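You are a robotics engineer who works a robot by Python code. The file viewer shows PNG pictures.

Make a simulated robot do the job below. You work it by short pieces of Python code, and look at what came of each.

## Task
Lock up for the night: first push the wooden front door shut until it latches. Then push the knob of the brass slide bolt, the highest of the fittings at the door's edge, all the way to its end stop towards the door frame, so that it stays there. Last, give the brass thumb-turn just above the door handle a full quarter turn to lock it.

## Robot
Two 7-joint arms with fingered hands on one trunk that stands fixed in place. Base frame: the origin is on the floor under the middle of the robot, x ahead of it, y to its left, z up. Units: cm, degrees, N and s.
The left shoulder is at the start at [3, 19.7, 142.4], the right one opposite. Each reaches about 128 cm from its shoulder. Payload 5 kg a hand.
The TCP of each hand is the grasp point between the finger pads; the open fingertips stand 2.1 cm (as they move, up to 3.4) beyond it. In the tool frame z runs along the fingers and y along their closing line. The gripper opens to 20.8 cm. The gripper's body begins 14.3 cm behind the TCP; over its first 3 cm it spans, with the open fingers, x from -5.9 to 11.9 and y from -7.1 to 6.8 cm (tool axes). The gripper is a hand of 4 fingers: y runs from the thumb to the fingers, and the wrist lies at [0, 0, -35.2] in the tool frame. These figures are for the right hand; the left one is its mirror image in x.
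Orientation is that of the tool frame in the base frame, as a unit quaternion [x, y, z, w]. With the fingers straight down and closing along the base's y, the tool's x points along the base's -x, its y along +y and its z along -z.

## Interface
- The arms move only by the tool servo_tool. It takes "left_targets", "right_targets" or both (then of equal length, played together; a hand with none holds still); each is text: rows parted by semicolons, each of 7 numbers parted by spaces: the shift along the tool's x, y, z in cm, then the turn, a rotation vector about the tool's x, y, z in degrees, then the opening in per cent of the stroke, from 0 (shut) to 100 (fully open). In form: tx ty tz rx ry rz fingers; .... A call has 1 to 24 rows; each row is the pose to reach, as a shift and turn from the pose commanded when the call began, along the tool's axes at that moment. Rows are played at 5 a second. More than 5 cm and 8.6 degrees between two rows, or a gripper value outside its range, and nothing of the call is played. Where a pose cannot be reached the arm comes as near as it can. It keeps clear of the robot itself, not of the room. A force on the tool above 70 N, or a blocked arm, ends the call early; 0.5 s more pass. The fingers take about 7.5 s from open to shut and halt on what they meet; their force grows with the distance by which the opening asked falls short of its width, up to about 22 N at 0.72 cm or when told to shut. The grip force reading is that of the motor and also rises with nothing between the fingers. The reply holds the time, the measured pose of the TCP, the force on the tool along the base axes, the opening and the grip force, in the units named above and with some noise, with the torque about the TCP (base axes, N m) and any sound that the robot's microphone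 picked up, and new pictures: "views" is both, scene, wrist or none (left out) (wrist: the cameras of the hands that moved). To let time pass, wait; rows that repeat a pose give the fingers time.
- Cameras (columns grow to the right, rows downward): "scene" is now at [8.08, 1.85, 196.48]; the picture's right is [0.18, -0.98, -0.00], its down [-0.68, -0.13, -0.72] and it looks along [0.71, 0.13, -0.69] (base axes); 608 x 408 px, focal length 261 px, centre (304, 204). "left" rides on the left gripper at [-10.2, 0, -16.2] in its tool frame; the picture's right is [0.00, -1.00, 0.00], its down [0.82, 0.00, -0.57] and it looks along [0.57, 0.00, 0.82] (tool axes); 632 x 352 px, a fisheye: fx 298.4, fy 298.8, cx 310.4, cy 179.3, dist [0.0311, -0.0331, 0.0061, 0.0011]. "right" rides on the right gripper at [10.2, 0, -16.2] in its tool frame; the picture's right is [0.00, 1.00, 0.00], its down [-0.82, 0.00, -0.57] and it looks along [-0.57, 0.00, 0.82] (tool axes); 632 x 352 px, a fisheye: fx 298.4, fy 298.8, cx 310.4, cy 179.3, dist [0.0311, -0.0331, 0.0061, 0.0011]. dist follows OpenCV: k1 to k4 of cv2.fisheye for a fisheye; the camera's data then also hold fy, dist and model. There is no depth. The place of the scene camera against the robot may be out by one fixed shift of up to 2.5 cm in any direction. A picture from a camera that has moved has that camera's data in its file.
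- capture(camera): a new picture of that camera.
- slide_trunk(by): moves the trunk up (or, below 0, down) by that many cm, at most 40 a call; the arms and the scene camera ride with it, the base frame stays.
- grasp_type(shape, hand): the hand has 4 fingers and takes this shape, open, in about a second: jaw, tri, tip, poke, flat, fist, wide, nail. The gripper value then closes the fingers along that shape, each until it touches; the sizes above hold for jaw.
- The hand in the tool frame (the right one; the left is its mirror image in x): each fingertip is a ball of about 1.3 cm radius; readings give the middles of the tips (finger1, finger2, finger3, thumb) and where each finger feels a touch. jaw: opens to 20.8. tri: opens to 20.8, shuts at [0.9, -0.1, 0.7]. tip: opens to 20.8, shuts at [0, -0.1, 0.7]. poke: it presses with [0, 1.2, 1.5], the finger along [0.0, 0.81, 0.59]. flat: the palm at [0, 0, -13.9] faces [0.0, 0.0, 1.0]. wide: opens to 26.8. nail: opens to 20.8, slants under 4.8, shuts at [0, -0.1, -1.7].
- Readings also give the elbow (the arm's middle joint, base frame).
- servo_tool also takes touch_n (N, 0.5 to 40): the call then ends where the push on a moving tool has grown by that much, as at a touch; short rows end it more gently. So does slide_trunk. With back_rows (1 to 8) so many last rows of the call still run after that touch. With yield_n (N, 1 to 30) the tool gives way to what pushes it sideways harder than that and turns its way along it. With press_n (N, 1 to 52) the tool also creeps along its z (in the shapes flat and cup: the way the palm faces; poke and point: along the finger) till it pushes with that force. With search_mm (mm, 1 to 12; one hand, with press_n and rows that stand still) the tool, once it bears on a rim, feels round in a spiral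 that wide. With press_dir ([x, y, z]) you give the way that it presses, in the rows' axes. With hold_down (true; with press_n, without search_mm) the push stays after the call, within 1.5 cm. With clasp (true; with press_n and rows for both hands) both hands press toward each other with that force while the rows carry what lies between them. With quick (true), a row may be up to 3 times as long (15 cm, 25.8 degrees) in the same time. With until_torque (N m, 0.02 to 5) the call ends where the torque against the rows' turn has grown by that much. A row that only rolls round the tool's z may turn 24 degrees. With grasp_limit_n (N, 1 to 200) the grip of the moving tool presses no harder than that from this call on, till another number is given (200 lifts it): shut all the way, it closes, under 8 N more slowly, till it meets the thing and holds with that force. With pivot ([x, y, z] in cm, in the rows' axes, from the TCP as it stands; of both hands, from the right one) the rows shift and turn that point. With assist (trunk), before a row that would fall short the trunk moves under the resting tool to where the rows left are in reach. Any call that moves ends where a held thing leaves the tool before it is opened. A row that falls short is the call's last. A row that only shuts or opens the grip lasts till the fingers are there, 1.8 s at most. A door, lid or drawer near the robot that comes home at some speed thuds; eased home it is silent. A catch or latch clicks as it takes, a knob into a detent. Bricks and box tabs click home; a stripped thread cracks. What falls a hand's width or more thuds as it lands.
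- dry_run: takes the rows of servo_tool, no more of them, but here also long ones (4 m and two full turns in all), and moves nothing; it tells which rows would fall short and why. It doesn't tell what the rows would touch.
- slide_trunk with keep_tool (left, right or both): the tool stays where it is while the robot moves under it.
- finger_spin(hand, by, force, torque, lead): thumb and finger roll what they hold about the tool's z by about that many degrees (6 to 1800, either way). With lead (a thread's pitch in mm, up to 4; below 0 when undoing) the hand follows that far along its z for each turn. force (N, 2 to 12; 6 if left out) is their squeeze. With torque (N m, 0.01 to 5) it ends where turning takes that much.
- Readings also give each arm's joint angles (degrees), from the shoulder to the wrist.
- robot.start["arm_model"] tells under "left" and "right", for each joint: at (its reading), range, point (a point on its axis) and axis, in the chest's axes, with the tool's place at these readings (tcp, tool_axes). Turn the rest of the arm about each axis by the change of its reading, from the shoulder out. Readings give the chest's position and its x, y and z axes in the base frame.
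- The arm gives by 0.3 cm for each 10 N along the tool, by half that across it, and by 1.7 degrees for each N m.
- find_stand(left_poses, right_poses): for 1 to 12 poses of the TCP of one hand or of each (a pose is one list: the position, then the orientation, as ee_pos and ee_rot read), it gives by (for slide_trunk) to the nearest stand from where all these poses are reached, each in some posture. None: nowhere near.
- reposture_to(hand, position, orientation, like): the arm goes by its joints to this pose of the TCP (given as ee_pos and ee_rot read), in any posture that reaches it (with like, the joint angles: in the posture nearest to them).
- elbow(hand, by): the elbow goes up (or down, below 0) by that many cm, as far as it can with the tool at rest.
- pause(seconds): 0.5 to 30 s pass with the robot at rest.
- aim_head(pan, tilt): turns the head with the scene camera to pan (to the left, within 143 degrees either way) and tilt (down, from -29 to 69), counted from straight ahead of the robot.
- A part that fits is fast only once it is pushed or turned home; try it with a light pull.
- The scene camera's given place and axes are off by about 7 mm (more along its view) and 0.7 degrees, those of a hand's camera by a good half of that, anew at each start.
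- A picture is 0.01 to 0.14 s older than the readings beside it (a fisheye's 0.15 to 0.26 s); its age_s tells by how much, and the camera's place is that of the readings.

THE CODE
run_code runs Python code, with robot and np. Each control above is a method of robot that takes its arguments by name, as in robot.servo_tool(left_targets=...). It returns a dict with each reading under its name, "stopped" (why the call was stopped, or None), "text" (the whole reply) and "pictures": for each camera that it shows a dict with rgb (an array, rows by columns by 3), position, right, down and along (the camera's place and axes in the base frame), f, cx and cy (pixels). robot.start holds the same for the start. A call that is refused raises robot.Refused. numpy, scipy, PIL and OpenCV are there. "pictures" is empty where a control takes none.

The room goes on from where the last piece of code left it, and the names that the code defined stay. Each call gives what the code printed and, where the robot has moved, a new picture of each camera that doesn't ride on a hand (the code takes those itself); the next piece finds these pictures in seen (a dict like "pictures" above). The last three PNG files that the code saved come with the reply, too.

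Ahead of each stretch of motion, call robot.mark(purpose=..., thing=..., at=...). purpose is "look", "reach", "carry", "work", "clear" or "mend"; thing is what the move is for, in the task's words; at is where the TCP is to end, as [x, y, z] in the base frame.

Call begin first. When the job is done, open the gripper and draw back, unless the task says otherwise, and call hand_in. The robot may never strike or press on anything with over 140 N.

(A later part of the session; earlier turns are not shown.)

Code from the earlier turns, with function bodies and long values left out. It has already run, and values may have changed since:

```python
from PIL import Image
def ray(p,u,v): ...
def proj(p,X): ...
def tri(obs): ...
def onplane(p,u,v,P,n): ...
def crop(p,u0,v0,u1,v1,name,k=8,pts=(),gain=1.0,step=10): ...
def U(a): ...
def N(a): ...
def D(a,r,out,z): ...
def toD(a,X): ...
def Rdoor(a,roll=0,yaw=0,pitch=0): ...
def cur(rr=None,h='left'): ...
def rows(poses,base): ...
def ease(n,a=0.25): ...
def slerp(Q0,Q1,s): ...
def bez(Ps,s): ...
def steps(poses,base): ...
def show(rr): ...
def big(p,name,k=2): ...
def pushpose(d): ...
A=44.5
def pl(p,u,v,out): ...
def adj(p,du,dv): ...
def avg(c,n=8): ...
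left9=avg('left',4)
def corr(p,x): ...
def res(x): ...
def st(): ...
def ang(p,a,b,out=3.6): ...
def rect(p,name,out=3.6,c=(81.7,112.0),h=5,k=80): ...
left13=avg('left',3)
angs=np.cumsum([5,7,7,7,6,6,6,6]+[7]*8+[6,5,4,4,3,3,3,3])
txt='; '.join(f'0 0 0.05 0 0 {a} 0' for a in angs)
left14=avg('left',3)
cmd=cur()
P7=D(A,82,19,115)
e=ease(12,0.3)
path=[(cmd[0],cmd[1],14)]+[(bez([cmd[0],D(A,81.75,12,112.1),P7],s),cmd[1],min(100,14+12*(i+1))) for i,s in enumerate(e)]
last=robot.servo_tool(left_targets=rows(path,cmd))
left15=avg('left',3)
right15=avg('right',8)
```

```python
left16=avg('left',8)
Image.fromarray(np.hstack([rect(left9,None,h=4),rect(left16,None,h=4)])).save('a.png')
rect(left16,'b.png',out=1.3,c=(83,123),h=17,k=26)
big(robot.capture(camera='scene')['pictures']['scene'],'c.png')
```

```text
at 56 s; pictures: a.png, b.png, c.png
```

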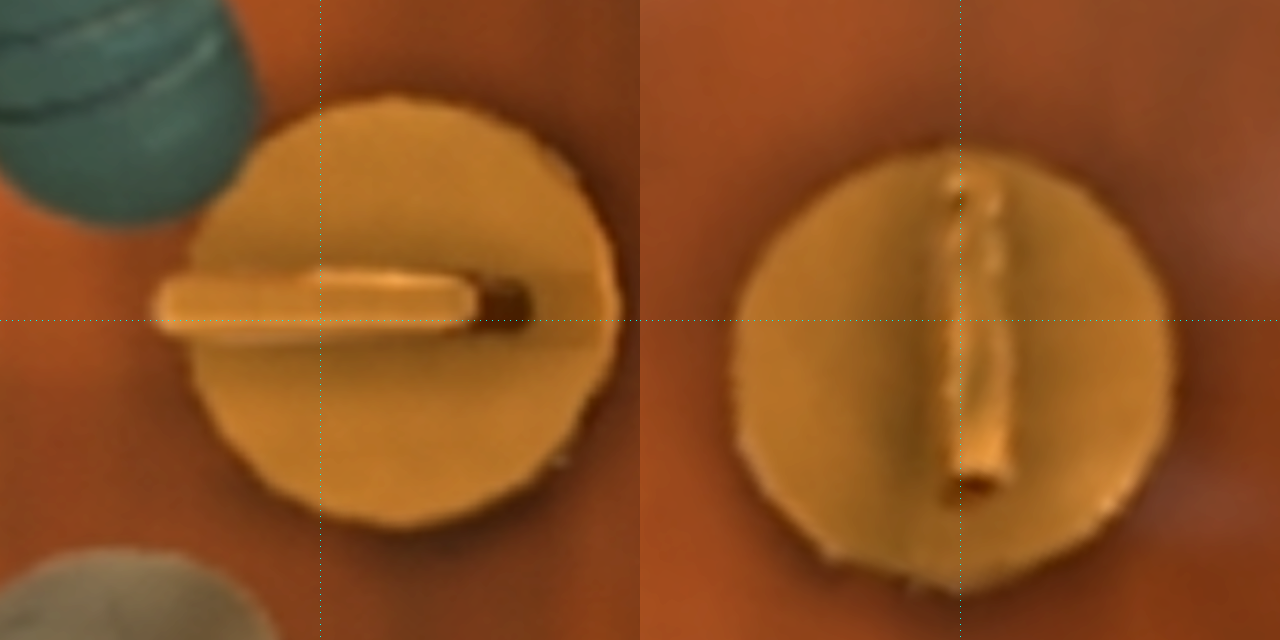

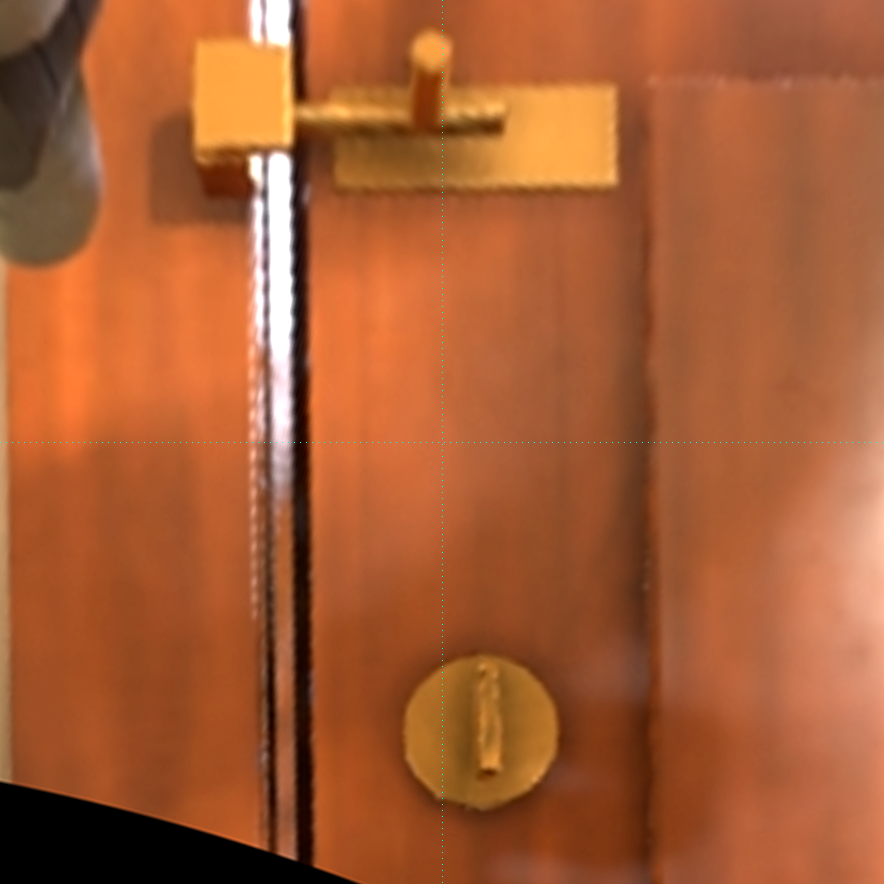

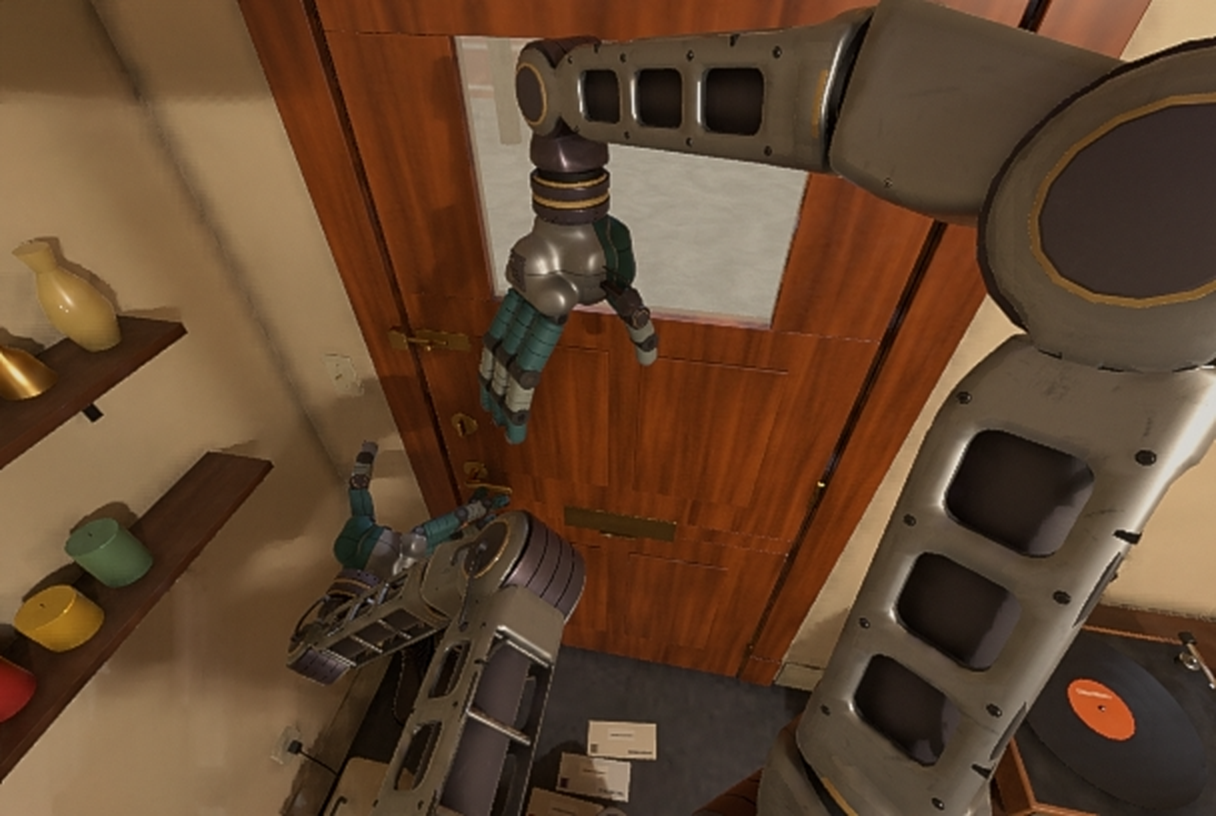

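Request:
hand_in()

```text
Handed in.
```

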